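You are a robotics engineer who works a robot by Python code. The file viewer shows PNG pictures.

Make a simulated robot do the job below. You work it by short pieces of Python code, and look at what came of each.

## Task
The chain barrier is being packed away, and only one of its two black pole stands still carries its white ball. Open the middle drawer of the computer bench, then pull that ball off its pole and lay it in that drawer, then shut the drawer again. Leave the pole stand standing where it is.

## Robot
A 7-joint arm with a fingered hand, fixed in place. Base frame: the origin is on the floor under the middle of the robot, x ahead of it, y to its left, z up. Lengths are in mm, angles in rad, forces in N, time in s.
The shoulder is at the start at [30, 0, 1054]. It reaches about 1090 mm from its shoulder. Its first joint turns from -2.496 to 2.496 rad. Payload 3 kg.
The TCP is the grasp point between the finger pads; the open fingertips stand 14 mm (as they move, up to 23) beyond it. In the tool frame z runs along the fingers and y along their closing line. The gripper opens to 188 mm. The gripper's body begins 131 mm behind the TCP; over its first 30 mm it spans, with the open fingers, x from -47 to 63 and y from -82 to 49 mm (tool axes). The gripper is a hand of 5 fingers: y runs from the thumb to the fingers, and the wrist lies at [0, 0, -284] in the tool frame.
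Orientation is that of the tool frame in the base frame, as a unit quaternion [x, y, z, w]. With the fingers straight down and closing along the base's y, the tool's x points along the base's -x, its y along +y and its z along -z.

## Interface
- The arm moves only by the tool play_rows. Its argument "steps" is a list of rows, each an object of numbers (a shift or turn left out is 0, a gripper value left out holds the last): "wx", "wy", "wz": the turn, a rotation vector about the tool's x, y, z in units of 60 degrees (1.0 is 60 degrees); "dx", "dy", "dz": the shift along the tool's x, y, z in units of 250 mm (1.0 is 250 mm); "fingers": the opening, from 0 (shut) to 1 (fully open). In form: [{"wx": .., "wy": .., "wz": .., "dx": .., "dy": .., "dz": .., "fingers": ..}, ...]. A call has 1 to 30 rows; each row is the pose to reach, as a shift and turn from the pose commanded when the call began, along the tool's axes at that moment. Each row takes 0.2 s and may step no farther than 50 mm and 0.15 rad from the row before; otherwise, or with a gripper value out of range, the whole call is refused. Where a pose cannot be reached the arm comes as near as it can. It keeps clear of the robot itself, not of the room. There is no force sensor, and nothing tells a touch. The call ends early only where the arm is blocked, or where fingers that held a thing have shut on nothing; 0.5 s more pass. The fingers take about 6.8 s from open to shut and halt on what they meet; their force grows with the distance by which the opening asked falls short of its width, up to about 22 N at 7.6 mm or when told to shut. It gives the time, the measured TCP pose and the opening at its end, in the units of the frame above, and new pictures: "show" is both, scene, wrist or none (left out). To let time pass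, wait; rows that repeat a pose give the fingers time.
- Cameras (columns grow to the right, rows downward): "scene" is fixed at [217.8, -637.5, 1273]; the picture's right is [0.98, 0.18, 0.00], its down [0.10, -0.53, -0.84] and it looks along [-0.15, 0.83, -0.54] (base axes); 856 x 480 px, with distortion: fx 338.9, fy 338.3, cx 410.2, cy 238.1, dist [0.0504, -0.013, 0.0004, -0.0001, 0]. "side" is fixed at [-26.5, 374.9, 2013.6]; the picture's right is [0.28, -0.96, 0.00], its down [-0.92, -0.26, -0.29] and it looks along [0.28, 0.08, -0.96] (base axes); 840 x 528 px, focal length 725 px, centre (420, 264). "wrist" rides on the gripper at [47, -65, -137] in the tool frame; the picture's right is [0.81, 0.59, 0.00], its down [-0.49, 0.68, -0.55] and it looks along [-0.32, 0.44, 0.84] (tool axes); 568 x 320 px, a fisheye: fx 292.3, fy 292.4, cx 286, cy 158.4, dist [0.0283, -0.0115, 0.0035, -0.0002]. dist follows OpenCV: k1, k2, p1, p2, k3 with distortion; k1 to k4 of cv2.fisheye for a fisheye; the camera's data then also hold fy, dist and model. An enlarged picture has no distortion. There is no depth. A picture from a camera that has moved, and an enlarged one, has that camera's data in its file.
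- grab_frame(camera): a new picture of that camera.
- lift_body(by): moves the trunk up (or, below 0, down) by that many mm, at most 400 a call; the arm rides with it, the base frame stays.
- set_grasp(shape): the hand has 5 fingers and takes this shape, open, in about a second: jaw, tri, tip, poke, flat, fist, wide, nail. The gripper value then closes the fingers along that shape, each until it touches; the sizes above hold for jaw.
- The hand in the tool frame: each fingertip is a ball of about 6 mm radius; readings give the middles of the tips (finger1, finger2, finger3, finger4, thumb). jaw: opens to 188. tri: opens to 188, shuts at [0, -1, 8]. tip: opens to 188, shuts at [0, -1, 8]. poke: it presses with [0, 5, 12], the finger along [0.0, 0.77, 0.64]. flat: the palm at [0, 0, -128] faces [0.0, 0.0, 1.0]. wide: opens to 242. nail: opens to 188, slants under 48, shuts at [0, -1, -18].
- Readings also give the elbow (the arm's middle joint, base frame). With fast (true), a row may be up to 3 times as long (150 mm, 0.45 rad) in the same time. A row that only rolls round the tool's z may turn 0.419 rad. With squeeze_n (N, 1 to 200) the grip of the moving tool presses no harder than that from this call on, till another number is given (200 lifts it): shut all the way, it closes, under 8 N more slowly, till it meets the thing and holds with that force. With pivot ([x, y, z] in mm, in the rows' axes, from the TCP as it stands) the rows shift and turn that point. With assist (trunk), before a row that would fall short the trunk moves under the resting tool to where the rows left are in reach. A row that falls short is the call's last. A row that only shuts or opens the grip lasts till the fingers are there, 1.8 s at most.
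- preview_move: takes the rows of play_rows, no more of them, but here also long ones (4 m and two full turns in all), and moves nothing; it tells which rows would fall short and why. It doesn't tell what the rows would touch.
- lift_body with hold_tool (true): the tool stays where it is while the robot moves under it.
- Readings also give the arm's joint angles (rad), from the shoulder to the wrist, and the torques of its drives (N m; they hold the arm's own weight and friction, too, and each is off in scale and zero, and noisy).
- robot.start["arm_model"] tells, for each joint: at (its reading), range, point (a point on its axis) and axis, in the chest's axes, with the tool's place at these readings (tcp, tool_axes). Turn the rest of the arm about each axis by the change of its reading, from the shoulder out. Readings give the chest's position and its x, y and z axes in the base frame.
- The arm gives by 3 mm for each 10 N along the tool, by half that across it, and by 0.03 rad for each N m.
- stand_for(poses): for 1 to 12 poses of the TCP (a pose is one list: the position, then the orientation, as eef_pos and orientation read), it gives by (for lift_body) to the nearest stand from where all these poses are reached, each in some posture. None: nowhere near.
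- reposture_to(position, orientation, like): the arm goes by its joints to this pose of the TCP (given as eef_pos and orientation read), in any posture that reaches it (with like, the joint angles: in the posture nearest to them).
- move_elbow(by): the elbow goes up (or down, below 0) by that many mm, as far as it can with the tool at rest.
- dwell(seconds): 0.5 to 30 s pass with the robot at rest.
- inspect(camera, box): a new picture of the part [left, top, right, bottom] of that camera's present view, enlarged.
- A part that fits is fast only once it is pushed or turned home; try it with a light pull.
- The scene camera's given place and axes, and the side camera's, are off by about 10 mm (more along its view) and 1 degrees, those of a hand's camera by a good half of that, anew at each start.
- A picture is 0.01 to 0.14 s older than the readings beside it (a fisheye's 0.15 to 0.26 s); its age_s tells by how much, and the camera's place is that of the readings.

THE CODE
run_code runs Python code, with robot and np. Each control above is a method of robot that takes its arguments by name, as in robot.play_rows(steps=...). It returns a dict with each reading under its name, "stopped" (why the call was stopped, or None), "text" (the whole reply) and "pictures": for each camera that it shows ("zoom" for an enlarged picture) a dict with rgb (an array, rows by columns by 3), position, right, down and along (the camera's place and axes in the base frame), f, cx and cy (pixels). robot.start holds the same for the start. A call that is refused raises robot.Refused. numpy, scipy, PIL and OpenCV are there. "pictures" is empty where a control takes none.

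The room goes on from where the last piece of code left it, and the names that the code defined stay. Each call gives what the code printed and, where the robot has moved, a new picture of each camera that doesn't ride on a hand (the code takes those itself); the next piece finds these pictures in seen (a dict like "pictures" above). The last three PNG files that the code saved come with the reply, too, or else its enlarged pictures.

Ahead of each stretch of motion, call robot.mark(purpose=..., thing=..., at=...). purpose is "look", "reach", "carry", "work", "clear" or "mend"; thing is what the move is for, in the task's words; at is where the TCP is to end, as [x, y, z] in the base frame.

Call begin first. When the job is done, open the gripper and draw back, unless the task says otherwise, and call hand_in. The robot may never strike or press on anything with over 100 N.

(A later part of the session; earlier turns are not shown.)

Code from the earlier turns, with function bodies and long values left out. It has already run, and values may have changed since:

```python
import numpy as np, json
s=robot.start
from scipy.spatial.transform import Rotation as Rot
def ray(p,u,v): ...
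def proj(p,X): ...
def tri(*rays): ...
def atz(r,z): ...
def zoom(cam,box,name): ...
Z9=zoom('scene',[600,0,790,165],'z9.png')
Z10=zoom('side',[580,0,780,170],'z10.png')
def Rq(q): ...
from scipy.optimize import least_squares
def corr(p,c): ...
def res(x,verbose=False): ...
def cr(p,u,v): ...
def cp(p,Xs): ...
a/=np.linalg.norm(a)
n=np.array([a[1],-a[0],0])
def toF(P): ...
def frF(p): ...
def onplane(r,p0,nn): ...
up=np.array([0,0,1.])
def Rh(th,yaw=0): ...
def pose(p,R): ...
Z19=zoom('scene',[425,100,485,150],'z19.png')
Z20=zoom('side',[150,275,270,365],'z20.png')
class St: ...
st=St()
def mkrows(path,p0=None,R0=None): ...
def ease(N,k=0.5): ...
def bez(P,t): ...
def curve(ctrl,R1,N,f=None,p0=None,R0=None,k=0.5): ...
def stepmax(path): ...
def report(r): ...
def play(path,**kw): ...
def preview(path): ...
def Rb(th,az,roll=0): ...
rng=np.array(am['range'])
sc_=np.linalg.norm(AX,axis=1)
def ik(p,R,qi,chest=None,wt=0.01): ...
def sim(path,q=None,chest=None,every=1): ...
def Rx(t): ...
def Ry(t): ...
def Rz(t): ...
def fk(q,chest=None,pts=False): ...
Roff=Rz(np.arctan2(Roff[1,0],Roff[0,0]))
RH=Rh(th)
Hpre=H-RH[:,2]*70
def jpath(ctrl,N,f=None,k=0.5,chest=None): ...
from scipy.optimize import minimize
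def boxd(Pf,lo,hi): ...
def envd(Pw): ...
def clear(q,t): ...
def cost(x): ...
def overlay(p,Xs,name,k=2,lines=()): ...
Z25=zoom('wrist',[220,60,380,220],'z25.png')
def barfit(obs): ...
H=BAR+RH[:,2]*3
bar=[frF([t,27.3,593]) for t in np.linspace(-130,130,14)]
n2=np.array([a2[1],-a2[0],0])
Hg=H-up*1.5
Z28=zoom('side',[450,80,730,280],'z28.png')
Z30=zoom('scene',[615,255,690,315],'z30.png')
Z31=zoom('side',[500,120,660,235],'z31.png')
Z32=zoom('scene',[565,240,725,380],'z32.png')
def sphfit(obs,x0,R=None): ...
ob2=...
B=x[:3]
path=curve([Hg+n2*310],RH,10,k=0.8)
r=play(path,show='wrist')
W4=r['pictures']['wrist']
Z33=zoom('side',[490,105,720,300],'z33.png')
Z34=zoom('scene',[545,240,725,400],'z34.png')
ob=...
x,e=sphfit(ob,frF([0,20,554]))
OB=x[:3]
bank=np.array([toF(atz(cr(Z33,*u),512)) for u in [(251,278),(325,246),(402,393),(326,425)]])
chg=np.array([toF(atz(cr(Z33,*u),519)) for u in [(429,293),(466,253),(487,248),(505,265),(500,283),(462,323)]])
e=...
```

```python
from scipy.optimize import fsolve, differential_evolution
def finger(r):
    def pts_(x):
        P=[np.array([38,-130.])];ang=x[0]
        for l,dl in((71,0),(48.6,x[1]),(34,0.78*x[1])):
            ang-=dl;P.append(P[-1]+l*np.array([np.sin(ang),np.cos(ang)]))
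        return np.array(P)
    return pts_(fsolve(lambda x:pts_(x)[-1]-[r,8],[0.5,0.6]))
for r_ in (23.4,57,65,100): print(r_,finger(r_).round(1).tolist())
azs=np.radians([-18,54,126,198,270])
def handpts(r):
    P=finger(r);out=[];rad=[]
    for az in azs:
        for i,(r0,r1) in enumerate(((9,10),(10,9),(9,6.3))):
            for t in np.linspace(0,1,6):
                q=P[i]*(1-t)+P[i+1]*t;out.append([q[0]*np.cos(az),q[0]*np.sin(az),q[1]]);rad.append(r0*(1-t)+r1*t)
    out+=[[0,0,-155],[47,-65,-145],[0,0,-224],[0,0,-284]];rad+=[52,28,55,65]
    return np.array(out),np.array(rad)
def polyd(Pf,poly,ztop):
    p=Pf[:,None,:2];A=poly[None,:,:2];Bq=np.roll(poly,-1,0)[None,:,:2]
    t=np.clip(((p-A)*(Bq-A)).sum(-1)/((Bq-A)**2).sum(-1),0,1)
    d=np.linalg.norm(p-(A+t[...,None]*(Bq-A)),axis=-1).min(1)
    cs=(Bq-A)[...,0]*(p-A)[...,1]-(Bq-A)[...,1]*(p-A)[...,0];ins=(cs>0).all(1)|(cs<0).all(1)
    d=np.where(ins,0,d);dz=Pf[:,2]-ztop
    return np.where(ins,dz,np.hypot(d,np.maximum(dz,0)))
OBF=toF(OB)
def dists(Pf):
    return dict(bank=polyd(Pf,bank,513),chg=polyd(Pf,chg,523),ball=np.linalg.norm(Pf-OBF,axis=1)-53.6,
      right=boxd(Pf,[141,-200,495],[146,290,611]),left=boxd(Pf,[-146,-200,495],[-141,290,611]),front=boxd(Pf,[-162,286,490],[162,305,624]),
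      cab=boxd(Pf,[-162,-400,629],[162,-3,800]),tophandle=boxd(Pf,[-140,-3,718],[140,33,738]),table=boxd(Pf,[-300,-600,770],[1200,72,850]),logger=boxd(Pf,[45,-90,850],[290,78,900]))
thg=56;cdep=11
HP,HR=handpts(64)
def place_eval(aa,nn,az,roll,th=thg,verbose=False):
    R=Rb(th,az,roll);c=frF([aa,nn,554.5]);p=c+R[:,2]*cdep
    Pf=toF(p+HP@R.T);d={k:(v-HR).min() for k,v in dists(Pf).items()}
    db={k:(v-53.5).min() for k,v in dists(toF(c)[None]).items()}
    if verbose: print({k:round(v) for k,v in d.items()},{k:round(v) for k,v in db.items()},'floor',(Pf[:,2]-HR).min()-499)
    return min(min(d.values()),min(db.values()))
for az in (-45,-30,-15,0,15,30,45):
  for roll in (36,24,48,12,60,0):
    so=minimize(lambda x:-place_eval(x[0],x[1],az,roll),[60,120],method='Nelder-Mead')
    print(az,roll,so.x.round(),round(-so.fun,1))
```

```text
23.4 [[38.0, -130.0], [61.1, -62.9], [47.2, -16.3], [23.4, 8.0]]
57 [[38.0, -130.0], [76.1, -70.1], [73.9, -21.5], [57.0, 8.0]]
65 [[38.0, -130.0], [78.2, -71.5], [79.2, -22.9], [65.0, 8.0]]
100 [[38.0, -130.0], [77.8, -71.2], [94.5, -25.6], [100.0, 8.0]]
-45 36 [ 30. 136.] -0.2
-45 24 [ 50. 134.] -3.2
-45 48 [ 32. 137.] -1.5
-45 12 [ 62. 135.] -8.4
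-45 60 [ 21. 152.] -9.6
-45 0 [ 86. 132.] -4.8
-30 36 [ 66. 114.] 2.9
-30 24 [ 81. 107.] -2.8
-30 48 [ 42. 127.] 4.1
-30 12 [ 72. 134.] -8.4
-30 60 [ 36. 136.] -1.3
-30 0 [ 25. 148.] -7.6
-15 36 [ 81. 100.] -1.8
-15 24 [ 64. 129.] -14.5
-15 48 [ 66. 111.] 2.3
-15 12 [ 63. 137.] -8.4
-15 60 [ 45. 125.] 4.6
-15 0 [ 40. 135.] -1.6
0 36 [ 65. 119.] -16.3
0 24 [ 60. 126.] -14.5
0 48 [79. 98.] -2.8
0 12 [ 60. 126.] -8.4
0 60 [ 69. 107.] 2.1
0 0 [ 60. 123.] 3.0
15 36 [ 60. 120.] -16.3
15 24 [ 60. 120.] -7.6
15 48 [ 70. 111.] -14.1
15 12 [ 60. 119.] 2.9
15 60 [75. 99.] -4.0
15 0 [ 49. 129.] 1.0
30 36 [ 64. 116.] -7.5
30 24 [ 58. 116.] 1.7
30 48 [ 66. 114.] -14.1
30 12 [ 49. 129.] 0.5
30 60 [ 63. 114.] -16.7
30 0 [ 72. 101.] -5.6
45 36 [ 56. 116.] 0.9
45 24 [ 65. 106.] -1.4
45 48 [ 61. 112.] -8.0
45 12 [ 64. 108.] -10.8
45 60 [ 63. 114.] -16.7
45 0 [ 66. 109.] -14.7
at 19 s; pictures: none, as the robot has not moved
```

```python
for cdep in (5,11):
 for th in (56,62,68):
  for azr in ((-70,-10),(-10,50),(50,110)):
    so=differential_evolution(lambda x:-place_eval(*x,th=th),[(0,90),(60,170),azr,(0,72)],maxiter=40,popsize=12,seed=1,polish=False)
    print(cdep,th,so.x.round(),round(-so.fun,1));place_eval(*so.x,th=th,verbose=True)
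```

```text
5 56 [ 60. 119. -11.  57.] 6.0
{'bank': 24, 'chg': 7, 'ball': 6, 'right': 14, 'left': 84, 'front': 70, 'cab': 53, 'tophandle': 49, 'table': 66, 'logger': 119} {'bank': 38, 'chg': 6, 'ball': 6, 'right': 28, 'left': 147, 'front': 113, 'cab': 90, 'tophandle': 131, 'table': 167, 'logger': 245} floor 3.9243959268062554
5 56 [ 61. 119.  -3.  64.] 6.1
{'bank': 27, 'chg': 6, 'ball': 6, 'right': 11, 'left': 92, 'front': 68, 'cab': 54, 'tophandle': 55, 'table': 69, 'logger': 123} {'bank': 39, 'chg': 6, 'ball': 6, 'right': 27, 'left': 148, 'front': 114, 'cab': 89, 'tophandle': 131, 'table': 167, 'logger': 245} floor 2.9613975936935617
5 56 [ 17. 134.  76.  35.] 4.8
{'bank': 28, 'chg': 5, 'ball': 6, 'right': 27, 'left': 80, 'front': 14, 'cab': 83, 'tophandle': 92, 'table': 110, 'logger': 135} {'bank': 5, 'chg': 5, 'ball': 5, 'right': 70, 'left': 105, 'front': 98, 'cab': 103, 'tophandle': 139, 'table': 171, 'logger': 249} floor 9.058252345853987
5 62 [ 61. 119. -13.  54.] 6.0
{'bank': 26, 'chg': 6, 'ball': 7, 'right': 9, 'left': 95, 'front': 75, 'cab': 50, 'tophandle': 38, 'table': 48, 'logger': 89} {'bank': 39, 'chg': 6, 'ball': 6, 'right': 27, 'left': 148, 'front': 114, 'cab': 89, 'tophandle': 131, 'table': 167, 'logger': 245} floor 9.227392270017106
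5 62 [ 61. 118.  -1.  65.] 6.2
{'bank': 29, 'chg': 6, 'ball': 7, 'right': 6, 'left': 100, 'front': 72, 'cab': 52, 'tophandle': 45, 'table': 60, 'logger': 95} {'bank': 40, 'chg': 6, 'ball': 6, 'right': 26, 'left': 149, 'front': 114, 'cab': 89, 'tophandle': 131, 'table': 167, 'logger': 245} floor 7.8741138523732275
5 62 [ 17. 134.  97.  48.] 4.8
{'bank': 38, 'chg': 9, 'ball': 9, 'right': 20, 'left': 87, 'front': 39, 'cab': 80, 'tophandle': 86, 'table': 72, 'logger': 79} {'bank': 5, 'chg': 5, 'ball': 5, 'right': 70, 'left': 105, 'front': 98, 'cab': 103, 'tophandle': 139, 'table': 171, 'logger': 249} floor 10.252967198552426
5 68 [ 60. 119. -10.  55.] 6.0
{'bank': 26, 'chg': 7, 'ball': 6, 'right': 6, 'left': 100, 'front': 78, 'cab': 48, 'tophandle': 32, 'table': 40, 'logger': 64} {'bank': 38, 'chg': 6, 'ball': 6, 'right': 28, 'left': 147, 'front': 113, 'cab': 89, 'tophandle': 131, 'table': 167, 'logger': 245} floor 14.218488482357998
5 68 [ 59. 119.   1.  65.] 5.9
{'bank': 26, 'chg': 6, 'ball': 6, 'right': 6, 'left': 101, 'front': 76, 'cab': 51, 'tophandle': 38, 'table': 52, 'logger': 71} {'bank': 38, 'chg': 6, 'ball': 6, 'right': 28, 'left': 147, 'front': 113, 'cab': 90, 'tophandle': 131, 'table': 167, 'logger': 245} floor 13.346100355777253
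5 68 [ 17. 134.  95.  46.] 4.8
{'bank': 34, 'chg': 9, 'ball': 7, 'right': 23, 'left': 84, 'front': 47, 'cab': 77, 'tophandle': 85, 'table': 61, 'logger': 64} {'bank': 5, 'chg': 5, 'ball': 5, 'right': 70, 'left': 105, 'front': 98, 'cab': 103, 'tophandle': 139, 'table': 171, 'logger': 249} floor 15.654665453055713
11 56 [ 59. 120. -11.  56.] 5.8
{'bank': 22, 'chg': 6, 'ball': 6, 'right': 13, 'left': 82, 'front': 72, 'cab': 53, 'tophandle': 51, 'table': 66, 'logger': 119} {'bank': 37, 'chg': 6, 'ball': 6, 'right': 29, 'left': 146, 'front': 113, 'cab': 90, 'tophandle': 132, 'table': 167, 'logger': 245} floor -0.9909698519853123
11 56 [ 60. 119.   9.   3.] 6.0
{'bank': 28, 'chg': 6, 'ball': 6, 'right': 6, 'left': 60, 'front': 61, 'cab': 55, 'tophandle': 79, 'table': 94, 'logger': 129} {'bank': 38, 'chg': 6, 'ball': 6, 'right': 28, 'left': 147, 'front': 113, 'cab': 89, 'tophandle': 131, 'table': 167, 'logger': 245} floor -2.298765716986452
11 56 [ 17. 134.  86.  40.] 4.8
{'bank': 29, 'chg': 9, 'ball': 6, 'right': 25, 'left': 82, 'front': 16, 'cab': 83, 'tophandle': 92, 'table': 102, 'logger': 120} {'bank': 5, 'chg': 5, 'ball': 5, 'right': 70, 'left': 105, 'front': 98, 'cab': 103, 'tophandle': 139, 'table': 171, 'logger': 249} floor 3.18487450525771
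11 62 [ 60. 119. -12.  55.] 6.0
{'bank': 23, 'chg': 6, 'ball': 6, 'right': 8, 'left': 94, 'front': 75, 'cab': 50, 'tophandle': 41, 'table': 51, 'logger': 90} {'bank': 38, 'chg': 6, 'ball': 6, 'right': 28, 'left': 147, 'front': 113, 'cab': 90, 'tophandle': 131, 'table': 167, 'logger': 245} floor 3.6817722392615337
11 62 [ 58. 120.  -2.  66.] 5.8
{'bank': 26, 'chg': 6, 'ball': 6, 'right': 7, 'left': 99, 'front': 72, 'cab': 53, 'tophandle': 45, 'table': 65, 'logger': 97} {'bank': 37, 'chg': 6, 'ball': 6, 'right': 29, 'left': 146, 'front': 113, 'cab': 90, 'tophandle': 132, 'table': 167, 'logger': 245} floor 2.556895820624959
11 62 [ 17. 134. 104.  51.] 4.8
{'bank': 35, 'chg': 6, 'ball': 6, 'right': 20, 'left': 88, 'front': 39, 'cab': 75, 'tophandle': 89, 'table': 62, 'logger': 69} {'bank': 5, 'chg': 5, 'ball': 5, 'right': 70, 'left': 105, 'front': 98, 'cab': 103, 'tophandle': 139, 'table': 171, 'logger': 249} floor 4.440243977719547
11 68 [ 58. 120. -14.  54.] 5.7
{'bank': 23, 'chg': 8, 'ball': 6, 'right': 6, 'left': 101, 'front': 78, 'cab': 48, 'tophandle': 32, 'table': 36, 'logger': 63} {'bank': 37, 'chg': 6, 'ball': 6, 'right': 29, 'left': 146, 'front': 113, 'cab': 90, 'tophandle': 132, 'table': 167, 'logger': 245} floor 8.805923754819958
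11 68 [ 58. 120. -10.  57.] 5.7
{'bank': 24, 'chg': 8, 'ball': 6, 'right': 6, 'left': 101, 'front': 77, 'cab': 49, 'tophandle': 33, 'table': 41, 'logger': 65} {'bank': 37, 'chg': 6, 'ball': 6, 'right': 30, 'left': 145, 'front': 112, 'cab': 90, 'tophandle': 132, 'table': 167, 'logger': 245} floor 8.399669231390078
11 68 [ 17. 134.  99.  47.] 4.8
{'bank': 29, 'chg': 5, 'ball': 8, 'right': 23, 'left': 84, 'front': 45, 'cab': 73, 'tophandle': 84, 'table': 55, 'logger': 58} {'bank': 5, 'chg': 5, 'ball': 5, 'right': 70, 'left': 105, 'front': 98, 'cab': 103, 'tophandle': 139, 'table': 171, 'logger': 249} floor 9.88201883609787
at 19 s; pictures: none, as the robot has not moved
```

```python
thg=57;rollg=-15;cdep=7
RG=Rb(thg,83,rollg);G=B+RG[:,2]*cdep;Gpre=G-RG[:,2]*105
def envd2(Pw):
    Pw=np.atleast_2d(Pw);Pf=toF(Pw)
    pole=np.hypot(np.hypot(*(Pw[:,:2]-B[:2]).T),np.maximum(Pw[:,2]-B[2],0))-54
    trunk=boxd(np.c_[np.hypot(*Pw[:,:2].T),Pw[:,2]],[-1,0],[185,900])
    return np.minimum.reduce([envd(Pw),boxd(Pf,[-163,0,490],[163,342,626]),boxd(Pf,[-260,-200,850],[-90,-130,895]),pole,trunk])
HPo,HRo=handpts(85)
HPo=np.vstack([HPo[::2],HPo[-4:],[[137,-44,-16],[-137,-44,-16]]]);HRo=np.r_[HRo[::2],HRo[-4:],8,8]
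def clear2(q):
    p,R,o=fk(q,None,True)
    return min((envd2(p+HPo@R.T)-HRo).min(),(envd2(o[4:-1])-70).min())
def plan(qa,qb,clearf,want,d0=None,d1=None,M=16):
    ts=np.linspace(0,1,M+1)
    def cost(x):
        ctrl=[qa,x[:7],x[7:],qb];Q=np.array([bez(ctrl,t) for t in ts]);PR=[fk(q) for q in Q]
        Ps=np.array([p for p,_ in PR]);D=np.diff(Ps,axis=0)
        J=(D**2).sum()+3*(np.diff(D,axis=0)**2).sum()
        J+=sum(150**2*(3-np.trace(PR[i][1].T@PR[i+1][1])) for i in range(M))
        J+=((np.diff(Q,axis=0)*sc_*60)**2).sum()
        J+=sum(max(0,want(t)-clearf(q))**2 for q,t in zip(Q[1:-1],ts[1:-1]))*5
        J+=1e6*((np.maximum(0,Q-rng[:,1]*0.93)**2).sum()+(np.maximum(0,rng[:,0]*0.93-Q)**2).sum())
        for dd,v in((d0,D[0]),(d1,D[-1])):
            if dd is not None: J+=3*((v-dd*np.linalg.norm(v))**2).sum()
        return J
    so=minimize(cost,np.r_[qa*2/3+qb/3,qa/3+qb*2/3],method='BFGS',options=dict(maxiter=60))
    return [qa,so.x[:7],so.x[7:],qb]
qc=np.array(st.last['joint angles'])
back=st.p-RH[:,2]*35
qa,_,_=ik(back,RH,qc,wt=0.03)
qb,e1,e2=ik(Gpre,RG,[-1.45,.3,0,.18,0,.33,-.26],wt=0.03);print(qa,qb,e1,e2)
ctrl=plan(qa,qb,clear2,lambda t:min(80,10+t*400,30+(1-t)*200),d0=-RH[:,2],d1=None)
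N=27
path=[(st.p-RH[:,2]*d,RH,36/188) for d in (7,19,35)]+jpath(ctrl,N,f=1.0,k=0.45);path[-1]=(Gpre,RG,1.0)
print(stepmax(path))
for (p,R,_),t in zip(path[3:],ease(N,.45)): print(p.round(),toF(p).round(),bez(ctrl,t),R[:,2].round(2),round(clear2(bez(ctrl,t))))
pv=preview(path)
```

```text
[ 0.299  0.512  0.421  0.444 -1.825 -0.334 -0.189] [-1.452  0.278 -0.002  0.185 -0.002  0.331 -0.254] 0.00418634354821481 1.3293513696985472e-05
(np.float64(48.312171043927435), 0.09215455014989381)
[489.  12. 619.] [ -1. 375. 619.] [ 0.369  0.492  0.409  0.461 -1.861 -0.31  -0.209] [ 0.61  0.62 -0.48] 37
[480.   9. 633.] [ -6. 383. 633.] [ 0.433  0.469  0.397  0.479 -1.896 -0.284 -0.227] [ 0.6   0.63 -0.5 ] 43
[471.   9. 648.] [-12. 389. 648.] [ 0.486  0.444  0.385  0.499 -1.926 -0.256 -0.243] [ 0.57  0.63 -0.52] 47
[462.  13. 664.] [-21. 393. 664.] [ 0.523  0.417  0.373  0.519 -1.949 -0.228 -0.253] [ 0.54  0.64 -0.55] 51
[454.  21. 679.] [-32. 394. 679.] [ 0.539  0.388  0.363  0.539 -1.963 -0.199 -0.258] [ 0.51  0.64 -0.58] 57
[446.  33. 695.] [-47. 390. 695.] [ 0.53   0.358  0.353  0.558 -1.966 -0.171 -0.256] [ 0.46  0.64 -0.61] 63
[438.  51. 709.] [-65. 383. 709.] [ 0.494  0.327  0.345  0.576 -1.954 -0.143 -0.248] [ 0.41  0.64 -0.65] 70
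[430.  75. 723.] [-87. 372. 723.] [ 0.43   0.296  0.339  0.592 -1.928 -0.117 -0.232] [ 0.36  0.63 -0.69] 80
[422. 103. 735.] [-114.  358.  735.] [ 0.337  0.266  0.333  0.605 -1.886 -0.091 -0.21 ] [ 0.3   0.62 -0.73] 78
[412. 137. 747.] [-144.  342.  747.] [ 0.217  0.236  0.328  0.614 -1.828 -0.067 -0.182] [ 0.24  0.6  -0.76] 77
[400. 173. 758.] [-179.  324.  758.] [ 0.074  0.209  0.324  0.62  -1.754 -0.044 -0.15 ] [ 0.19  0.57 -0.8 ] 80
[385. 213. 769.] [-217.  307.  769.] [-0.089  0.185  0.319  0.621 -1.664 -0.022 -0.115] [ 0.15  0.54 -0.83] 89
[368. 254. 780.] [-258.  290.  780.] [-0.265  0.163  0.314  0.618 -1.562 -0.001 -0.08 ] [ 0.12  0.51 -0.85] 110
[349. 295. 792.] [-301.  274.  792.] [-0.448  0.146  0.307  0.609 -1.448  0.02  -0.046] [ 0.1   0.48 -0.87] 111
[328. 337. 805.] [-345.  260.  805.] [-0.631  0.133  0.299  0.595 -1.325  0.041 -0.016] [ 0.09  0.46 -0.88] 93
[306. 377. 818.] [-390.  247.  818.] [-0.808  0.125  0.287  0.576 -1.196  0.062  0.008] [ 0.09  0.44 -0.89] 79
[284. 417. 834.] [-434.  234.  834.] [-0.974  0.122  0.273  0.552 -1.063  0.084  0.024] [ 0.1   0.43 -0.9 ] 83
[262. 456. 851.] [-476.  222.  851.] [-1.122  0.123  0.255  0.523 -0.929  0.107  0.032] [ 0.11  0.43 -0.9 ] 87
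[241. 494. 869.] [-518.  211.  869.] [-1.248  0.129  0.234  0.49  -0.797  0.131  0.03 ] [ 0.12  0.43 -0.89] 111
[222. 530. 889.] [-558.  199.  889.] [-1.351  0.14   0.21   0.454 -0.668  0.155  0.018] [ 0.12  0.44 -0.89] 127
[203. 565. 909.] [-596.  187.  909.] [-1.428  0.154  0.183  0.416 -0.546  0.181 -0.003] [ 0.13  0.45 -0.88] 90
[185. 599. 930.] [-632.  176.  930.] [-1.481  0.171  0.154  0.376 -0.431  0.207 -0.033] [ 0.13  0.47 -0.87] 61
[169. 630. 949.] [-666.  166.  949.] [-1.51   0.191  0.123  0.335 -0.325  0.233 -0.07 ] [ 0.13  0.49 -0.86] 44
[153. 659. 966.] [-697.  157.  966.] [-1.517  0.213  0.091  0.295 -0.228  0.259 -0.113] [ 0.12  0.5  -0.86] 41
[139. 684. 979.] [-725.  149.  979.] [-1.508  0.235  0.059  0.256 -0.142  0.285 -0.159] [ 0.1   0.52 -0.85] 47
[127. 706. 989.] [-749.  142.  989.] [-1.485  0.257  0.028  0.219 -0.067  0.309 -0.207] [ 0.09  0.53 -0.84] 58
[116. 723. 994.] [-769.  138.  994.] [-1.452  0.278 -0.002  0.185 -0.002  0.331 -0.254] [ 0.07  0.54 -0.84] 69
would fall short: row 21, 24, 25, 26, 27, 28, 29, 30 (row 21: the arm would meet the robot's body; short by 23.0 mm and 0.0 rad; another posture of the arm reaches the last pose; with assist the robot looks for a place from which the rows are in reach)
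fingertips at the last pose, as now bent (base frame): [[5.0, 678.0, 957.0], [112.0, 732.0, 988.0], [119.0, 732.0, 989.0], [223.0, 709.0, 985.0], [116.0, 726.0, 987.0]]
at 19 s; pictures: scene, side
```

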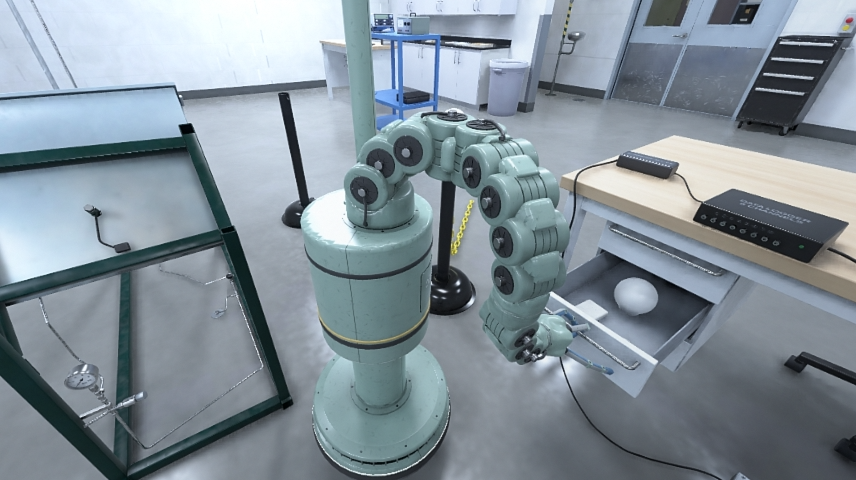

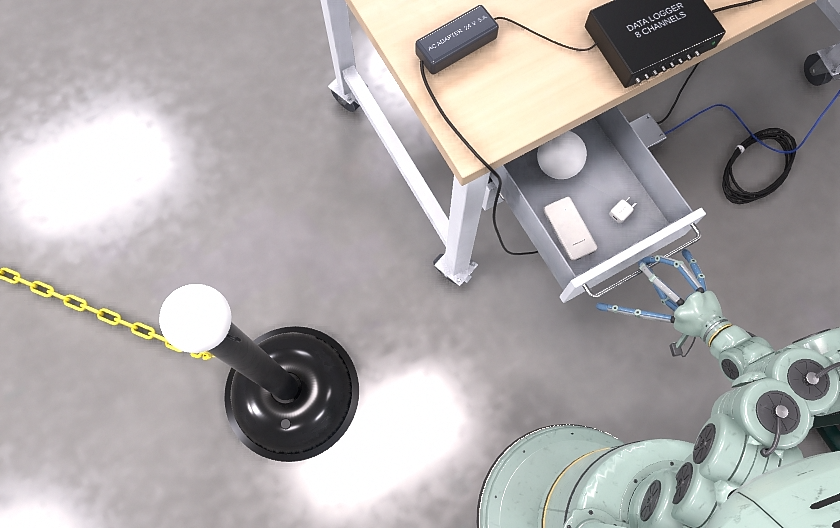

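```python
def smooth(t): t=np.clip(t,0,1);return t*t*(3-2*t)
def handclear(p,R): return (envd2(p+HPo@R.T)-HRo).min()
def arc(N,c1,c2,ty,tp):
    out=[]
    for t in ease(N,.45):
        p=bez([st.p,c1,c2,Gpre],t)
        R=Rb(28+(thg-28)*smooth((t-tp)/(1-tp)),44.85+(83-44.85)*smooth((t-ty)/(1-ty)),rollg*smooth((t-.2)/.8))
        out.append((p,R,36/188 if t<0.07 else 1.0))
    return out
for c1,c2 in ((st.p-RH[:,2]*260,np.array([200,420,1060.])),(st.p-RH[:,2]*200,np.array([260,450,1080.]))):
  for ty,tp in ((0.3,0.1),(0.45,0.3),(0.2,0.4)):
    path=arc(26,c1,c2,ty,tp)
    test=path+[(G,RG,None),(G+up*50,RG,None),(G+up*50,RG@Rz(1.2),None),(G+up*50,RG@Rz(2.4),None)]
    print(c1,ty,tp,stepmax(path),[round(handclear(p,R)) for p,R,_ in path[2::2]]);pv=preview(test)
```

```text
[ 356.523 -123.577  712.154] 0.3 0.1 (np.float64(57.407513832244526), 0.09308701156565764) [42, 68, 30, -23, -18, -18, 54, 137, 183, 123, 86, 71]
would fall short: row 8, 9, 10, 11, 12, 13, 14, 15, 16, 17, 18, 19, 20, 21, 22, 23, 24, 25, 26, 27, 28, 29, 30 (row 8: joint 4 at its end (1 is at the shoulder); short by 12.0 mm and 0.0 rad; another posture of the arm reaches the last pose; with assist the robot looks for a place from which the rows are in reach)
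fingertips at the last pose, as now bent (base frame): [[165.0, 876.0, 1022.0], [129.0, 784.0, 949.0], [125.0, 779.0, 945.0], [33.0, 736.0, 912.0], [122.0, 784.0, 950.0]]
[ 356.523 -123.577  712.154] 0.45 0.3 (np.float64(57.407513832244526), 0.10789527623365436) [42, 68, 29, -26, -36, -22, 43, 131, 182, 122, 86, 71]
would fall short: row 8, 9, 10, 11, 12, 13, 14, 15, 16, 17, 18, 19, 20, 21, 22, 23, 24, 25, 26, 27, 28, 29, 30 (row 8: joint 4 at its end (1 is at the shoulder); short by 8.0 mm and 0.0 rad; another posture of the arm reaches the last pose; with assist the robot looks for a place from which the rows are in reach)
fingertips at the last pose, as now bent (base frame): [[165.0, 876.0, 1022.0], [129.0, 784.0, 949.0], [125.0, 779.0, 945.0], [33.0, 736.0, 912.0], [122.0, 784.0, 950.0]]
[ 356.523 -123.577  712.154] 0.2 0.4 (np.float64(57.407513832244526), 0.09288407935299836) [42, 68, 29, -17, -30, -22, 30, 118, 189, 126, 87, 71]
would fall short: row 8, 9, 10, 11, 12, 13, 14, 15, 16, 17, 18, 19, 20, 21, 22, 23, 24, 25, 26, 27, 28, 29, 30 (row 8: joint 4 at its end (1 is at the shoulder); short by 5.0 mm and 0.0 rad; another posture of the arm reaches the last pose; with assist the robot looks for a place from which the rows are in reach)
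fingertips at the last pose, as now bent (base frame): [[165.0, 876.0, 1022.0], [129.0, 784.0, 949.0], [125.0, 779.0, 945.0], [33.0, 736.0, 912.0], [122.0, 784.0, 950.0]]
[394.092 -86.225 683.986] 0.3 0.1 (np.float64(57.462097116784506), 0.09308701156565764) [30, 47, 40, -6, 4, 25, 84, 164, 174, 116, 82, 70]
would fall short: row 8, 9, 10, 11, 12, 13, 14, 15, 16, 17, 18, 19, 20, 21, 22, 23, 24, 25, 26, 27, 28, 29, 30 (row 8: joint 3, 4 at its end (1 is at the shoulder); short by 10.0 mm and 0.0 rad; another posture of the arm reaches the last pose; with assist the robot looks for a place from which the rows are in reach)
fingertips at the last pose, as now bent (base frame): [[165.0, 876.0, 1022.0], [129.0, 784.0, 949.0], [125.0, 779.0, 945.0], [33.0, 736.0, 912.0], [122.0, 784.0, 950.0]]
[394.092 -86.225 683.986] 0.45 0.3 (np.float64(57.462097116784506), 0.10789527623365436) [30, 47, 39, -10, -24, 23, 76, 158, 174, 116, 82, 70]
would fall short: row 9, 10, 11, 12, 13, 14, 15, 16, 17, 18, 19, 20, 21, 22, 23, 24, 25, 26, 27, 28, 29, 30 (row 9: joint 4 at its end (1 is at the shoulder); short by 37.0 mm and 0.0 rad; another posture of the arm reaches the last pose; with assist the robot looks for a place from which the rows are in reach)
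fingertips at the last pose, as now bent (base frame): [[165.0, 876.0, 1022.0], [129.0, 784.0, 949.0], [125.0, 779.0, 945.0], [33.0, 736.0, 912.0], [122.0, 784.0, 950.0]]
[394.092 -86.225 683.986] 0.2 0.4 (np.float64(57.462097116784506), 0.09288407935299836) [30, 47, 39, -2, -23, 23, 65, 146, 179, 119, 83, 70]
would fall short: row 9, 10, 11, 12, 13, 14, 15, 16, 17, 18, 19, 20, 21, 22, 23, 24, 25, 26, 27, 28, 29, 30 (row 9: joint 4 at its end (1 is at the shoulder); short by 35.0 mm and 0.017 rad; another posture of the arm reaches the last pose; with assist the robot looks for a place from which the rows are in reach)
fingertips at the last pose, as now bent (base frame): [[165.0, 876.0, 1022.0], [129.0, 784.0, 949.0], [125.0, 779.0, 945.0], [33.0, 736.0, 912.0], [122.0, 784.0, 950.0]]
at 19 s; pictures: scene, side
```

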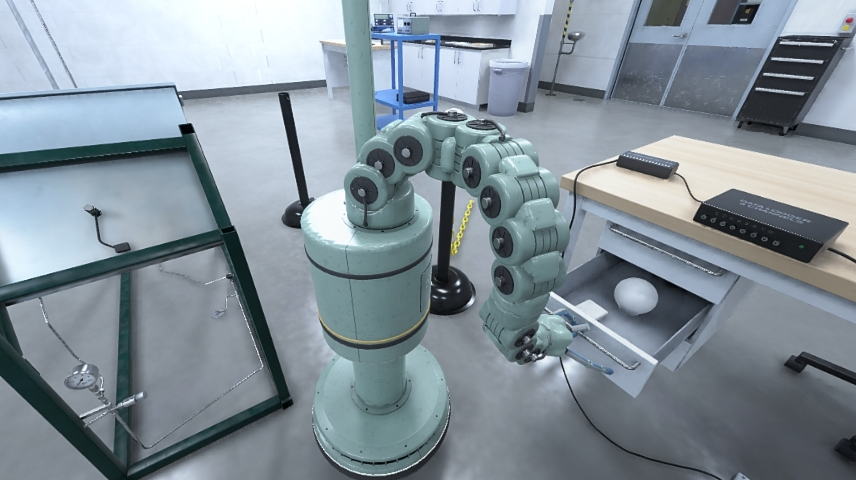

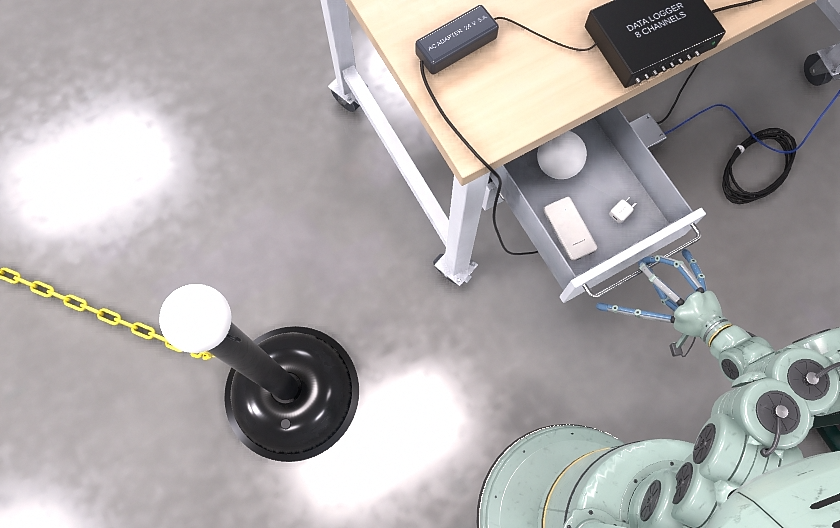

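```python
print('linear');
for t in np.linspace(0,1,11):
    q=qa*(1-t)+qb*t;print(toF(fk(q)[0]).round(),round(clear2(q)))
def plan(qa,qb,clearf,want,d0=None,d1=None,M=16,post=None):
    ts=np.linspace(0,1,M+1)
    def cost(x):
        ctrl=[qa,x[:7],x[7:],qb];Q=np.array([bez(ctrl,t) for t in ts]);PR=[fk(q) for q in Q]
        Ps=np.array([p for p,_ in PR]);D=np.diff(Ps,axis=0)
        J=(D**2).sum()+3*(np.diff(D,axis=0)**2).sum()
        J+=sum(150**2*(3-np.trace(PR[i][1].T@PR[i+1][1])) for i in range(M))
        J+=((np.diff(Q,axis=0)*sc_*60)**2).sum()
        J+=sum(max(0,want(t)-clearf(q))**2 for q,t in zip(Q[1:-1],ts[1:-1]))*5
        J+=1e6*((np.maximum(0,Q-rng[:,1]*0.85)**2).sum()+(np.maximum(0,rng[:,0]*0.85-Q)**2).sum())
        for dd,v in((d0,D[0]),(d1,D[-1])):
            if dd is not None: J+=3*((v-dd*np.linalg.norm(v))**2).sum()
        if post: J+=post(Q,ts)
        return J
    so=minimize(cost,np.r_[qa*2/3+qb/3,qa/3+qb*2/3],method='BFGS',options=dict(maxiter=60))
    return [qa,so.x[:7],so.x[7:],qb]
ctrl=plan(qa,qb,clear2,lambda t:min(75,10+t*400),d0=-RH[:,2],post=lambda Q,ts:(ts*(2e4*Q[:,2]**2+6e3*Q[:,4]**2)).sum())
def build(N): 
    path=[(st.p-RH[:,2]*d,RH,36/188) for d in (7,19,35)]+jpath(ctrl,N,f=1.0,k=0.35);path[-1]=(Gpre,RG,1.0);return path
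path=build(27)
print(stepmax(path))
for (p,R,_),t in zip(path[3:],ease(27,.35)): print(p.round(),toF(p).round(),bez(ctrl,t),R[:,2].round(2),round(clear2(bez(ctrl,t))))
pv=preview(path)
pv=preview(build(23)+[(G,RG,None),(G+up*50,RG,None),(G+up*50,RG@Rz(1.2),None),(G+up*50,RG@Rz(2.4),None)])
```

```text
linear
[  1. 366. 607.] 28
[ 33. 331. 575.] -12
[ 63. 277. 575.] -37
[ 73. 205. 603.] -75
[ 50. 122. 650.] -52
[-14.  43. 707.] -47
[-120.  -20.  768.] -47
[-261.  -52.  827.] -46
[-427.  -43.  884.] 61
[-604.   19.  939.] 69
[-769.  138.  994.] 69
(np.float64(54.22411847945813), 0.11710527268011942)
[504.  10. 618.] [ 10. 365. 618.] [ 0.326  0.483  0.417  0.464 -1.789 -0.298 -0.315] [ 0.62  0.59 -0.51] 26
[509.   6. 630.] [ 17. 364. 630.] [ 0.345  0.452  0.412  0.484 -1.742 -0.261 -0.443] [ 0.61  0.56 -0.55] 22
[511.   5. 642.] [ 19. 364. 642.] [ 0.355  0.421  0.407  0.504 -1.684 -0.222 -0.57 ] [ 0.59  0.54 -0.6 ] 22
[509.   7. 654.] [ 16. 364. 654.] [ 0.354  0.388  0.402  0.522 -1.613 -0.182 -0.694] [ 0.56  0.51 -0.65] 32
[504.  13. 667.] [  8. 363. 667.] [ 0.339  0.356  0.397  0.539 -1.528 -0.142 -0.812] [ 0.52  0.49 -0.7 ] 46
[494.  24. 679.] [ -6. 363. 679.] [ 0.309  0.324  0.391  0.554 -1.431 -0.102 -0.921] [ 0.47  0.47 -0.75] 59
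[481.  38. 691.] [-26. 362. 691.] [ 0.264  0.293  0.385  0.566 -1.321 -0.063 -1.019] [ 0.4   0.45 -0.79] 69
[464.  57. 703.] [-51. 361. 703.] [ 0.203  0.263  0.378  0.575 -1.2   -0.025 -1.104] [ 0.33  0.44 -0.84] 73
[444.  79. 716.] [-80. 359. 716.] [ 0.128  0.235  0.371  0.581 -1.069  0.011 -1.173] [ 0.26  0.42 -0.87] 79
[423. 104. 731.] [-114.  357.  731.] [ 0.038  0.21   0.362  0.583 -0.931  0.046 -1.226] [ 0.18  0.4  -0.9 ] 87
[401. 133. 746.] [-150.  352.  746.] [-0.064  0.187  0.352  0.581 -0.789  0.079 -1.261] [ 0.11  0.39 -0.91] 88
[379. 166. 764.] [-188.  344.  764.] [-0.176  0.168  0.341  0.575 -0.646  0.109 -1.279] [ 0.04  0.38 -0.92] 77
[358. 202. 782.] [-229.  333.  782.] [-0.296  0.153  0.329  0.564 -0.505  0.137 -1.279] [-0.02  0.38 -0.93] 74
[337. 242. 802.] [-272.  320.  802.] [-0.422  0.141  0.314  0.55  -0.369  0.162 -1.262] [-0.08  0.38 -0.92] 79
[318. 285. 822.] [-316.  304.  822.] [-0.549  0.133  0.298  0.532 -0.243  0.185 -1.229] [-0.12  0.39 -0.91] 95
[298. 329. 844.] [-361.  286.  844.] [-0.675  0.13   0.28   0.511 -0.13   0.206 -1.182] [-0.15  0.4  -0.9 ] 102
[278. 375. 865.] [-408.  268.  865.] [-0.797  0.13   0.26   0.487 -0.031  0.225 -1.121] [-0.18  0.41 -0.89] 96
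[258. 421. 886.] [-454.  250.  886.] [-0.912  0.134  0.238  0.46   0.051  0.241 -1.05 ] [-0.19  0.43 -0.88] 94
[238. 465. 907.] [-500.  233.  907.] [-1.019  0.142  0.215  0.431  0.113  0.256 -0.97 ] [-0.2   0.44 -0.88] 110
[217. 507. 925.] [-544.  218.  925.] [-1.115  0.152  0.19   0.4    0.157  0.27  -0.883] [-0.2   0.45 -0.87] 142
[197. 547. 942.] [-587.  204.  942.] [-1.199  0.166  0.163  0.369  0.181  0.282 -0.792] [-0.19  0.46 -0.87] 128
[178. 584. 956.] [-626.  192.  956.] [-1.271  0.182  0.136  0.336  0.186  0.292 -0.699] [-0.17  0.47 -0.87] 100
[161. 617. 968.] [-662.  181.  968.] [-1.33   0.199  0.108  0.304  0.175  0.302 -0.604] [-0.13  0.48 -0.87] 81
[145. 647. 977.] [-694.  170.  977.] [-1.377  0.218  0.08   0.273  0.147  0.31  -0.512] [-0.09  0.49 -0.87] 69
[133. 675. 984.] [-723.  160.  984.] [-1.412  0.238  0.052  0.242  0.107  0.318 -0.421] [-0.04  0.51 -0.86] 63
[123. 700. 989.] [-748.  149.  989.] [-1.437  0.258  0.025  0.212  0.056  0.325 -0.335] [ 0.01  0.52 -0.85] 63
[116. 723. 994.] [-769.  138.  994.] [-1.452  0.278 -0.002  0.185 -0.002  0.331 -0.254] [ 0.07  0.54 -0.84] 69
every row is in reach
fingertips at the last pose, as now bent (base frame): [[5.0, 678.0, 957.0], [112.0, 732.0, 988.0], [119.0, 732.0, 989.0], [223.0, 709.0, 985.0], [116.0, 726.0, 987.0]]
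would fall short: row 27, 28, 29, 30 (row 27: joint 5, 7 at its end (1 is at the shoulder); short by 68.0 mm and 0.0 rad; another posture of the arm reaches the last pose; with assist the robot looks for a place from which the rows are in reach)
fingertips at the last pose, as now bent (base frame): [[165.0, 876.0, 1022.0], [129.0, 784.0, 949.0], [125.0, 779.0, 945.0], [33.0, 736.0, 912.0], [122.0, 784.0, 950.0]]
at 19 s; pictures: scene, side
```

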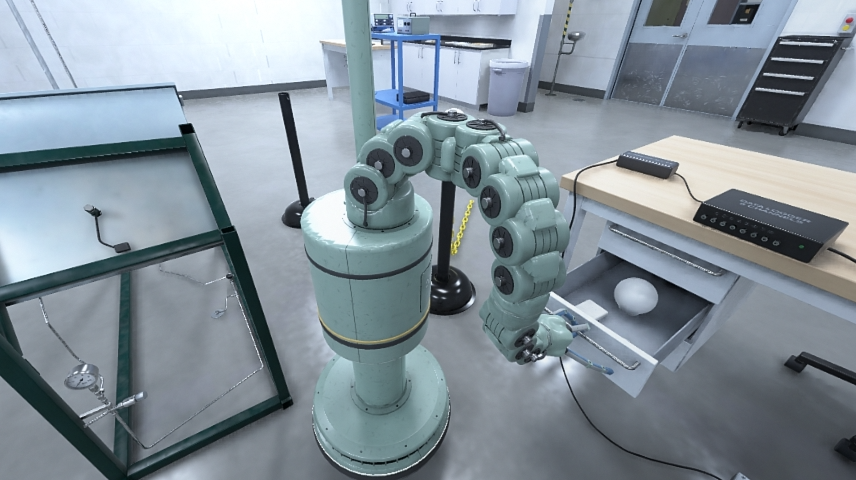

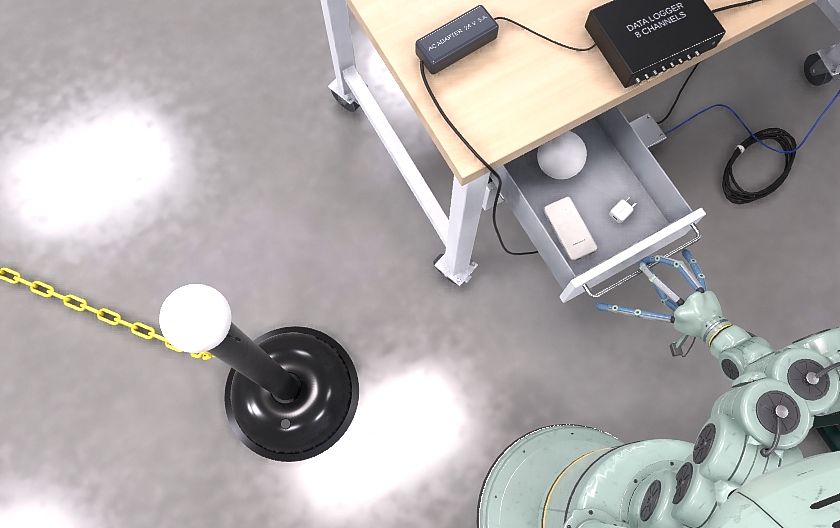

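```python
def err6(q,p,R,chest=None):
    pp,RR=fk(q,chest);return np.r_[(p-pp)/1000,Rot.from_matrix(R@RR.T).as_rotvec()*0.3]
def jac(q,chest=None):
    p0,R0=fk(q,chest);J=np.zeros((6,7))
    for i in range(7):
        d=np.zeros(7);d[i]=1e-5;p1,R1_=fk(q+d,chest);M=R1_@R0.T
        J[:,i]=np.r_[(p1-p0)/1000,np.array([M[2,1]-M[1,2],M[0,2]-M[2,0],M[1,0]-M[0,1]])/2*0.3]/1e-5
    return J
def track(path,q,Wt=np.ones(7),its=6):
    q=np.array(q,float);out=[]
    for p,R,_ in path:
        for it in range(its):
            J=jac(q)/Wt;e=err6(q,p,R)
            dq=J.T@np.linalg.solve(J@J.T+1e-4*np.eye(6),e)/Wt
            q=np.clip(q+dq,rng[:,0],rng[:,1])
        out.append(np.r_[q,np.linalg.norm(err6(q,p,R))*1000])
    return np.array(out)
qA=[-0.227,0.524,0.195,0.326,-1.093,-0.314,0.265]
for Wt in (np.ones(7),1/(rng[:,1]-rng[:,0]),sc_**.5):
    q1=track(curve([H],RH,7,p0=Hpre,R0=RH),qA,Wt)[-1];q2=track(curve([Hg+n2*220],RH,18,p0=H,R0=RH),q1[:7],Wt)[-1];q3=track(curve([Hg+n2*310],RH,10,p0=Hg+n2*220,R0=RH),q2[:7],Wt)[-1]
    print(q1,q2,q3,sep='\n');print()
print(track(path,qc))
```

```text
[-0.235  0.597  0.103  0.22  -1.032 -0.27   0.491  0.   ]
[-0.046  0.534  0.353  0.4   -1.417 -0.37  -0.056  0.   ]
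[ 0.174  0.532  0.408  0.424 -1.697 -0.359 -0.163  0.   ]

[-0.314  0.601  0.155  0.214 -1.065 -0.277  0.53   0.   ]
[ 0.098  0.531  0.233  0.413 -1.297 -0.372 -0.107  0.   ]
[ 0.358  0.53   0.245  0.441 -1.522 -0.363 -0.236  0.   ]

[-0.252  0.598  0.114  0.219 -1.039 -0.271  0.499  0.   ]
[-0.006  0.533  0.32   0.404 -1.385 -0.37  -0.073  0.   ]
[ 0.23   0.531  0.361  0.43  -1.647 -0.359 -0.189  0.   ]

[[ 0.193  0.528  0.416  0.427 -1.727 -0.354 -0.167  0.   ]
 [ 0.234  0.521  0.422  0.434 -1.773 -0.346 -0.177  0.   ]
 [ 0.291  0.512  0.428  0.443 -1.833 -0.334 -0.185  0.   ]
 [ 0.282  0.482  0.461  0.458 -1.85  -0.294 -0.286  0.   ]
 [ 0.275  0.45   0.495  0.475 -1.87  -0.247 -0.386  0.   ]
 [ 0.268  0.416  0.528  0.492 -1.89  -0.195 -0.48   0.   ]
 [ 0.259  0.381  0.559  0.509 -1.909 -0.138 -0.564  0.   ]
 [ 0.245  0.347  0.585  0.526 -1.927 -0.078 -0.629  0.   ]
 [ 0.227  0.314  0.599  0.543 -1.94  -0.022 -0.665  0.   ]
 [ 0.203  0.285  0.582  0.559 -1.927  0.021 -0.66   0.   ]
 [ 0.172  0.259  0.507  0.572 -1.847  0.034 -0.62   0.   ]
 [ 0.155  0.237  0.242  0.582 -1.627 -0.05  -0.455  0.024]
 [ 0.1    0.211  0.045  0.585 -1.679 -0.123 -0.096  0.   ]
 [ 0.023  0.187 -0.087  0.583 -1.717 -0.181  0.174  0.   ]
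 [-0.06   0.165 -0.185  0.577 -1.741 -0.234  0.4    0.   ]
 [-0.142  0.147 -0.259  0.567 -1.755 -0.282  0.602  0.   ]
 [-0.219  0.131 -0.313  0.552 -1.76  -0.324  0.789  0.   ]
 [-0.288  0.12  -0.353  0.532 -1.756 -0.358  0.97   0.   ]
 [-0.348  0.111 -0.382  0.509 -1.747 -0.385  1.147  0.   ]
 [-0.398  0.106 -0.404  0.481 -1.734 -0.404  1.322  0.   ]
 [-0.44   0.105 -0.421  0.45  -1.721 -0.415  1.494  0.   ]
 [-0.47   0.107 -0.436  0.415 -1.712 -0.419  1.665  0.   ]
 [-0.488  0.112 -0.453  0.375 -1.714 -0.418  1.836  0.   ]
 [-0.491  0.12  -0.472  0.33  -1.731 -0.412  2.01   0.   ]
 [-0.476  0.132 -0.493  0.278 -1.774 -0.404  2.193  0.   ]
 [-0.445  0.151 -0.516  0.217 -1.861 -0.395  2.395  0.   ]
 [-0.42   0.186 -0.53   0.147 -2.034 -0.391  2.628  0.   ]
 [-0.477  0.237 -0.513  0.089 -2.302 -0.397  2.841  0.   ]
 [-0.617  0.278 -0.468  0.067 -2.548 -0.404  2.961  0.   ]
 [-0.791  0.301 -0.404  0.07  -2.744 -0.399  3.002  4.377]]
at 19 s; pictures: none, as the robot has not moved
```

```python
def Rv(ax,t):
    c,s_=np.cos(t),np.sin(t);M=np.zeros((len(t),3,3));i,j=(ax+1)%3,(ax+2)%3
    M[:,ax,ax]=1;M[:,i,i]=c;M[:,j,j]=c;M[:,i,j]=-s_;M[:,j,i]=s_;return M
SEG=[(1,1,60.55)]*3+[(2,0,60.55)]*2+[(3,1,60.55)]*4+[(4,2,56.5),(5,1,60.55),(5,1,60.55),(5,1,60),(6,2,223.9)]
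def fkv(Q):
    m=len(Q);p=np.tile(np.array([30,0,st.last['chest position'][2]]),(m,1));R=Rv(2,-Q[:,0]);out=[p];axs=[(0,p,np.tile([0,0,-1.],(m,1)))]
    for j,ax,l in SEG:
        axs.append((j,p,R[:,:,ax]));R=R@Rv(ax,Q[:,j]);p=p+R[:,:,2]*l;out.append(p)
    J=np.zeros((m,6,7))
    for j,pj,ax in axs: J[:,:3,j]+=np.cross(ax,p-pj)/300;J[:,3:,j]+=ax
    nul=np.stack([(-1)**i*np.linalg.det(np.delete(J,i,2)) for i in range(7)],1)
    return p,R@Roff,np.stack(out,1),nul/np.linalg.norm(nul,axis=1,keepdims=True)
from math import comb
def bern(K,ts): return np.array([[comb(K,i)*t**i*(1-t)**(K-i) for i in range(K+1)] for t in ts])
def plan2(qa,pb,Rb_,init,env,want,HPx,HRx,d0=None,d1=None,K=6,M=28,wpost=30):
    ts=np.linspace(0,1,M+1);Bm=bern(K,ts);wn=np.array([want(t) for t in ts])
    Q0=np.array([bez(init,t) for t in ts]);x0=np.linalg.lstsq(Bm,Q0,rcond=None)[0][1:].ravel()
    def clr(Ps,Rs,o):
        hp=Ps[:,None]+np.einsum('mij,kj->mki',Rs,HPx)
        return (env(hp.reshape(-1,3)).reshape(len(Ps),-1)-HRx).min(1),(env(o[:,4:-1].reshape(-1,3)).reshape(len(Ps),-1)-70).min(1)
    def rs(x):
        Q=Bm@np.vstack([qa,x.reshape(-1,7)]);Ps,Rs,o,nu=fkv(Q);D=np.diff(Ps,axis=0);dQ=np.diff(Q,axis=0)
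        ch,ca=clr(Ps,Rs,o)
        r=[D.ravel(),3*np.diff(D,axis=0).ravel(),130*np.diff(Rs,axis=0).ravel(),(dQ*sc_*50).ravel(),1500*(dQ*(nu[1:]+nu[:-1])/2).sum(1),
           2*np.maximum(0,wn-ch),2*np.maximum(0,60-ca),1e3*np.maximum(0,Q-rng[:,1]*.9).ravel(),1e3*np.maximum(0,rng[:,0]*.9-Q).ravel(),
           20*(Ps[-1]-pb),3000*(Rs[-1]-Rb_).ravel(),wpost*Q[-1,[2,4]]*[3,1]]
        for dd,v in((d0,D[0]),(d1,D[-1])):
            if dd is not None: r.append(2*(v-dd*np.linalg.norm(v)))
        return np.concatenate(r)
    so=least_squares(rs,x0,max_nfev=80)
    cp_=np.vstack([qa,so.x.reshape(-1,7)]);Ps,Rs,o,nu=fkv(Bm@cp_)
    print('cost',round(so.cost),'len',np.linalg.norm(np.diff(Ps,axis=0),axis=1).sum().round(),'clear',*[c.round() for c in clr(Ps,Rs,o)])
    return list(cp_)
import time;t0=time.time()
qa=track([(st.p-RH[:,2]*d,RH,0) for d in (7,19,35)],qc)[-1,:7]
ctrl2=plan2(qa,Gpre,RG,ctrl,envd2,lambda t:min(70,25+t*300),HPo,HRo,d0=-RH[:,2]);print(time.time()-t0)
def build(N): 
    path=[(st.p-RH[:,2]*d,RH,36/188) for d in (7,19,35)]+jpath(ctrl2,N,f=1.0,k=0.3);path[-1]=(Gpre,RG,1.0);return path
path=build(27);print(stepmax(path))
T=track(path,qc)
for (p,R,_),q in zip(path,T): print(toF(p).round(),R[:,2].round(2),q)
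pv=preview(path)
pv=preview(build(23)+[(G,RG,None),(G+up*50,RG,None),(G+up*50,RG@Rz(1.2),None),(G+up*50,RG@Rz(2.4),None)])
```

```text
cost 21508 len 920.0 clear [ 29.  39.  47.  56.  62.  65.  69.  74.  83.  95. 102. 106. 113. 115. 113. 113. 120. 130. 129. 129. 136. 147. 121.  99.  82.  70.  64.  64.  69.] [ 95.  97.  99. 100. 107. 112. 118. 122. 126. 132. 139. 149. 160. 172. 186. 201. 218. 235. 253. 253. 253. 252. 251. 249. 245. 240. 229. 215. 198.]
2.263172149658203
(np.float64(44.19969381614701), 0.11535451124882719)
[  1. 341. 593.] [ 0.63  0.62 -0.47] [ 0.193  0.528  0.416  0.427 -1.727 -0.354 -0.167  0.   ]
[  1. 351. 599.] [ 0.63  0.62 -0.47] [ 0.234  0.521  0.422  0.434 -1.773 -0.346 -0.177  0.   ]
[  1. 366. 607.] [ 0.63  0.62 -0.47] [ 0.291  0.512  0.428  0.443 -1.833 -0.334 -0.185  0.   ]
[ -4. 372. 616.] [ 0.58  0.59 -0.56] [ 0.32   0.464  0.442  0.477 -1.843 -0.257 -0.161  0.   ]
[-13. 377. 628.] [ 0.52  0.57 -0.64] [ 0.336  0.419  0.452  0.508 -1.83  -0.184 -0.132  0.   ]
[-24. 382. 641.] [ 0.45  0.53 -0.71] [ 0.331  0.376  0.46   0.533 -1.801 -0.117 -0.098  0.   ]
[-38. 385. 656.] [ 0.38  0.5  -0.78] [ 0.303  0.335  0.468  0.553 -1.76  -0.056 -0.06   0.   ]
[-55. 385. 672.] [ 0.31  0.47 -0.83] [ 0.251  0.298  0.476  0.568 -1.704 -0.002 -0.023  0.001]
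[-76. 381. 689.] [ 0.25  0.43 -0.87] [ 0.167  0.263  0.522  0.578 -1.67   0.064 -0.009  0.001]
[-101.  373.  706.] [ 0.19  0.4  -0.9 ] [ 0.068  0.231  0.551  0.584 -1.656  0.116  0.048  0.   ]
[-129.  362.  723.] [ 0.14  0.36 -0.92] [-0.048  0.202  0.567  0.586 -1.622  0.157  0.099  0.   ]
[-160.  348.  741.] [ 0.11  0.33 -0.94] [-0.18   0.175  0.581  0.583 -1.585  0.192  0.141  0.   ]
[-193.  333.  759.] [ 0.08  0.31 -0.95] [-0.325  0.151  0.594  0.577 -1.547  0.223  0.176  0.   ]
[-229.  318.  776.] [ 0.06  0.29 -0.96] [-0.48   0.13   0.605  0.566 -1.507  0.25   0.203  0.   ]
[-265.  303.  794.] [ 0.05  0.28 -0.96] [-0.639  0.11   0.613  0.551 -1.467  0.273  0.224  0.   ]
[-303.  288.  813.] [ 0.04  0.27 -0.96] [-0.801  0.094  0.617  0.531 -1.424  0.293  0.236  0.   ]
[-340.  275.  832.] [ 0.04  0.27 -0.96] [-0.962  0.079  0.617  0.508 -1.377  0.31   0.239  0.   ]
[-378.  262.  851.] [ 0.03  0.28 -0.96] [-1.12   0.069  0.614  0.481 -1.325  0.324  0.233  0.   ]
[-416.  251.  871.] [ 0.03  0.3  -0.95] [-1.273  0.062  0.606  0.451 -1.27   0.336  0.217  0.   ]
[-454.  239.  890.] [ 0.02  0.31 -0.95] [-1.419  0.059  0.596  0.419 -1.211  0.345  0.192  0.   ]
[-491.  228.  909.] [ 0.01  0.34 -0.94] [-1.556  0.061  0.583  0.384 -1.15   0.353  0.156  0.   ]
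[-528.  218.  926.] [-0.    0.36 -0.93] [-1.685  0.069  0.568  0.348 -1.087  0.359  0.11   0.   ]
[-565.  207.  943.] [-0.01  0.38 -0.92] [-1.803  0.082  0.552  0.311 -1.022  0.364  0.055  0.   ]
[-600.  197.  957.] [-0.01  0.4  -0.91] [-1.908  0.1    0.536  0.273 -0.956  0.368 -0.008  0.   ]
[-633.  187.  969.] [ 0.    0.43 -0.9 ] [-2.     0.124  0.52   0.235 -0.886  0.373 -0.078  0.   ]
[-664.  178.  978.] [ 0.02  0.45 -0.89] [-2.075  0.153  0.504  0.197 -0.81   0.377 -0.151  0.   ]
[-693.  168.  986.] [ 0.03  0.47 -0.88] [-2.13   0.187  0.486  0.159 -0.723  0.383 -0.226  0.   ]
[-720.  158.  991.] [ 0.05  0.49 -0.87] [-2.16   0.226  0.466  0.122 -0.622  0.39  -0.298  0.   ]
[-745.  147.  994.] [ 0.06  0.52 -0.85] [-2.16   0.267  0.441  0.088 -0.51   0.398 -0.357  0.   ]
[-769.  138.  994.] [ 0.07  0.54 -0.84] [-2.136  0.305  0.413  0.062 -0.401  0.403 -0.397  0.   ]
would fall short: row 24, 25, 26, 27, 28, 29, 30 (row 24: the arm would meet the robot's body; short by 10.0 mm and 0.017 rad; another posture of the arm reaches the last pose; with assist the robot looks for a place from which the rows are in reach)
fingertips at the last pose, as now bent (base frame): [[5.0, 678.0, 957.0], [112.0, 732.0, 988.0], [119.0, 732.0, 989.0], [223.0, 709.0, 985.0], [116.0, 726.0, 987.0]]
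would fall short: row 27, 28, 29, 30 (row 27: joint 5, 7 at its end (1 is at the shoulder); short by 66.0 mm and 0.0 rad; another posture of the arm reaches the last pose; with assist the robot looks for a place from which the rows are in reach)
fingertips at the last pose, as now bent (base frame): [[165.0, 876.0, 1022.0], [129.0, 784.0, 949.0], [125.0, 779.0, 945.0], [33.0, 736.0, 912.0], [122.0, 784.0, 950.0]]
at 19 s; pictures: scene, side
```

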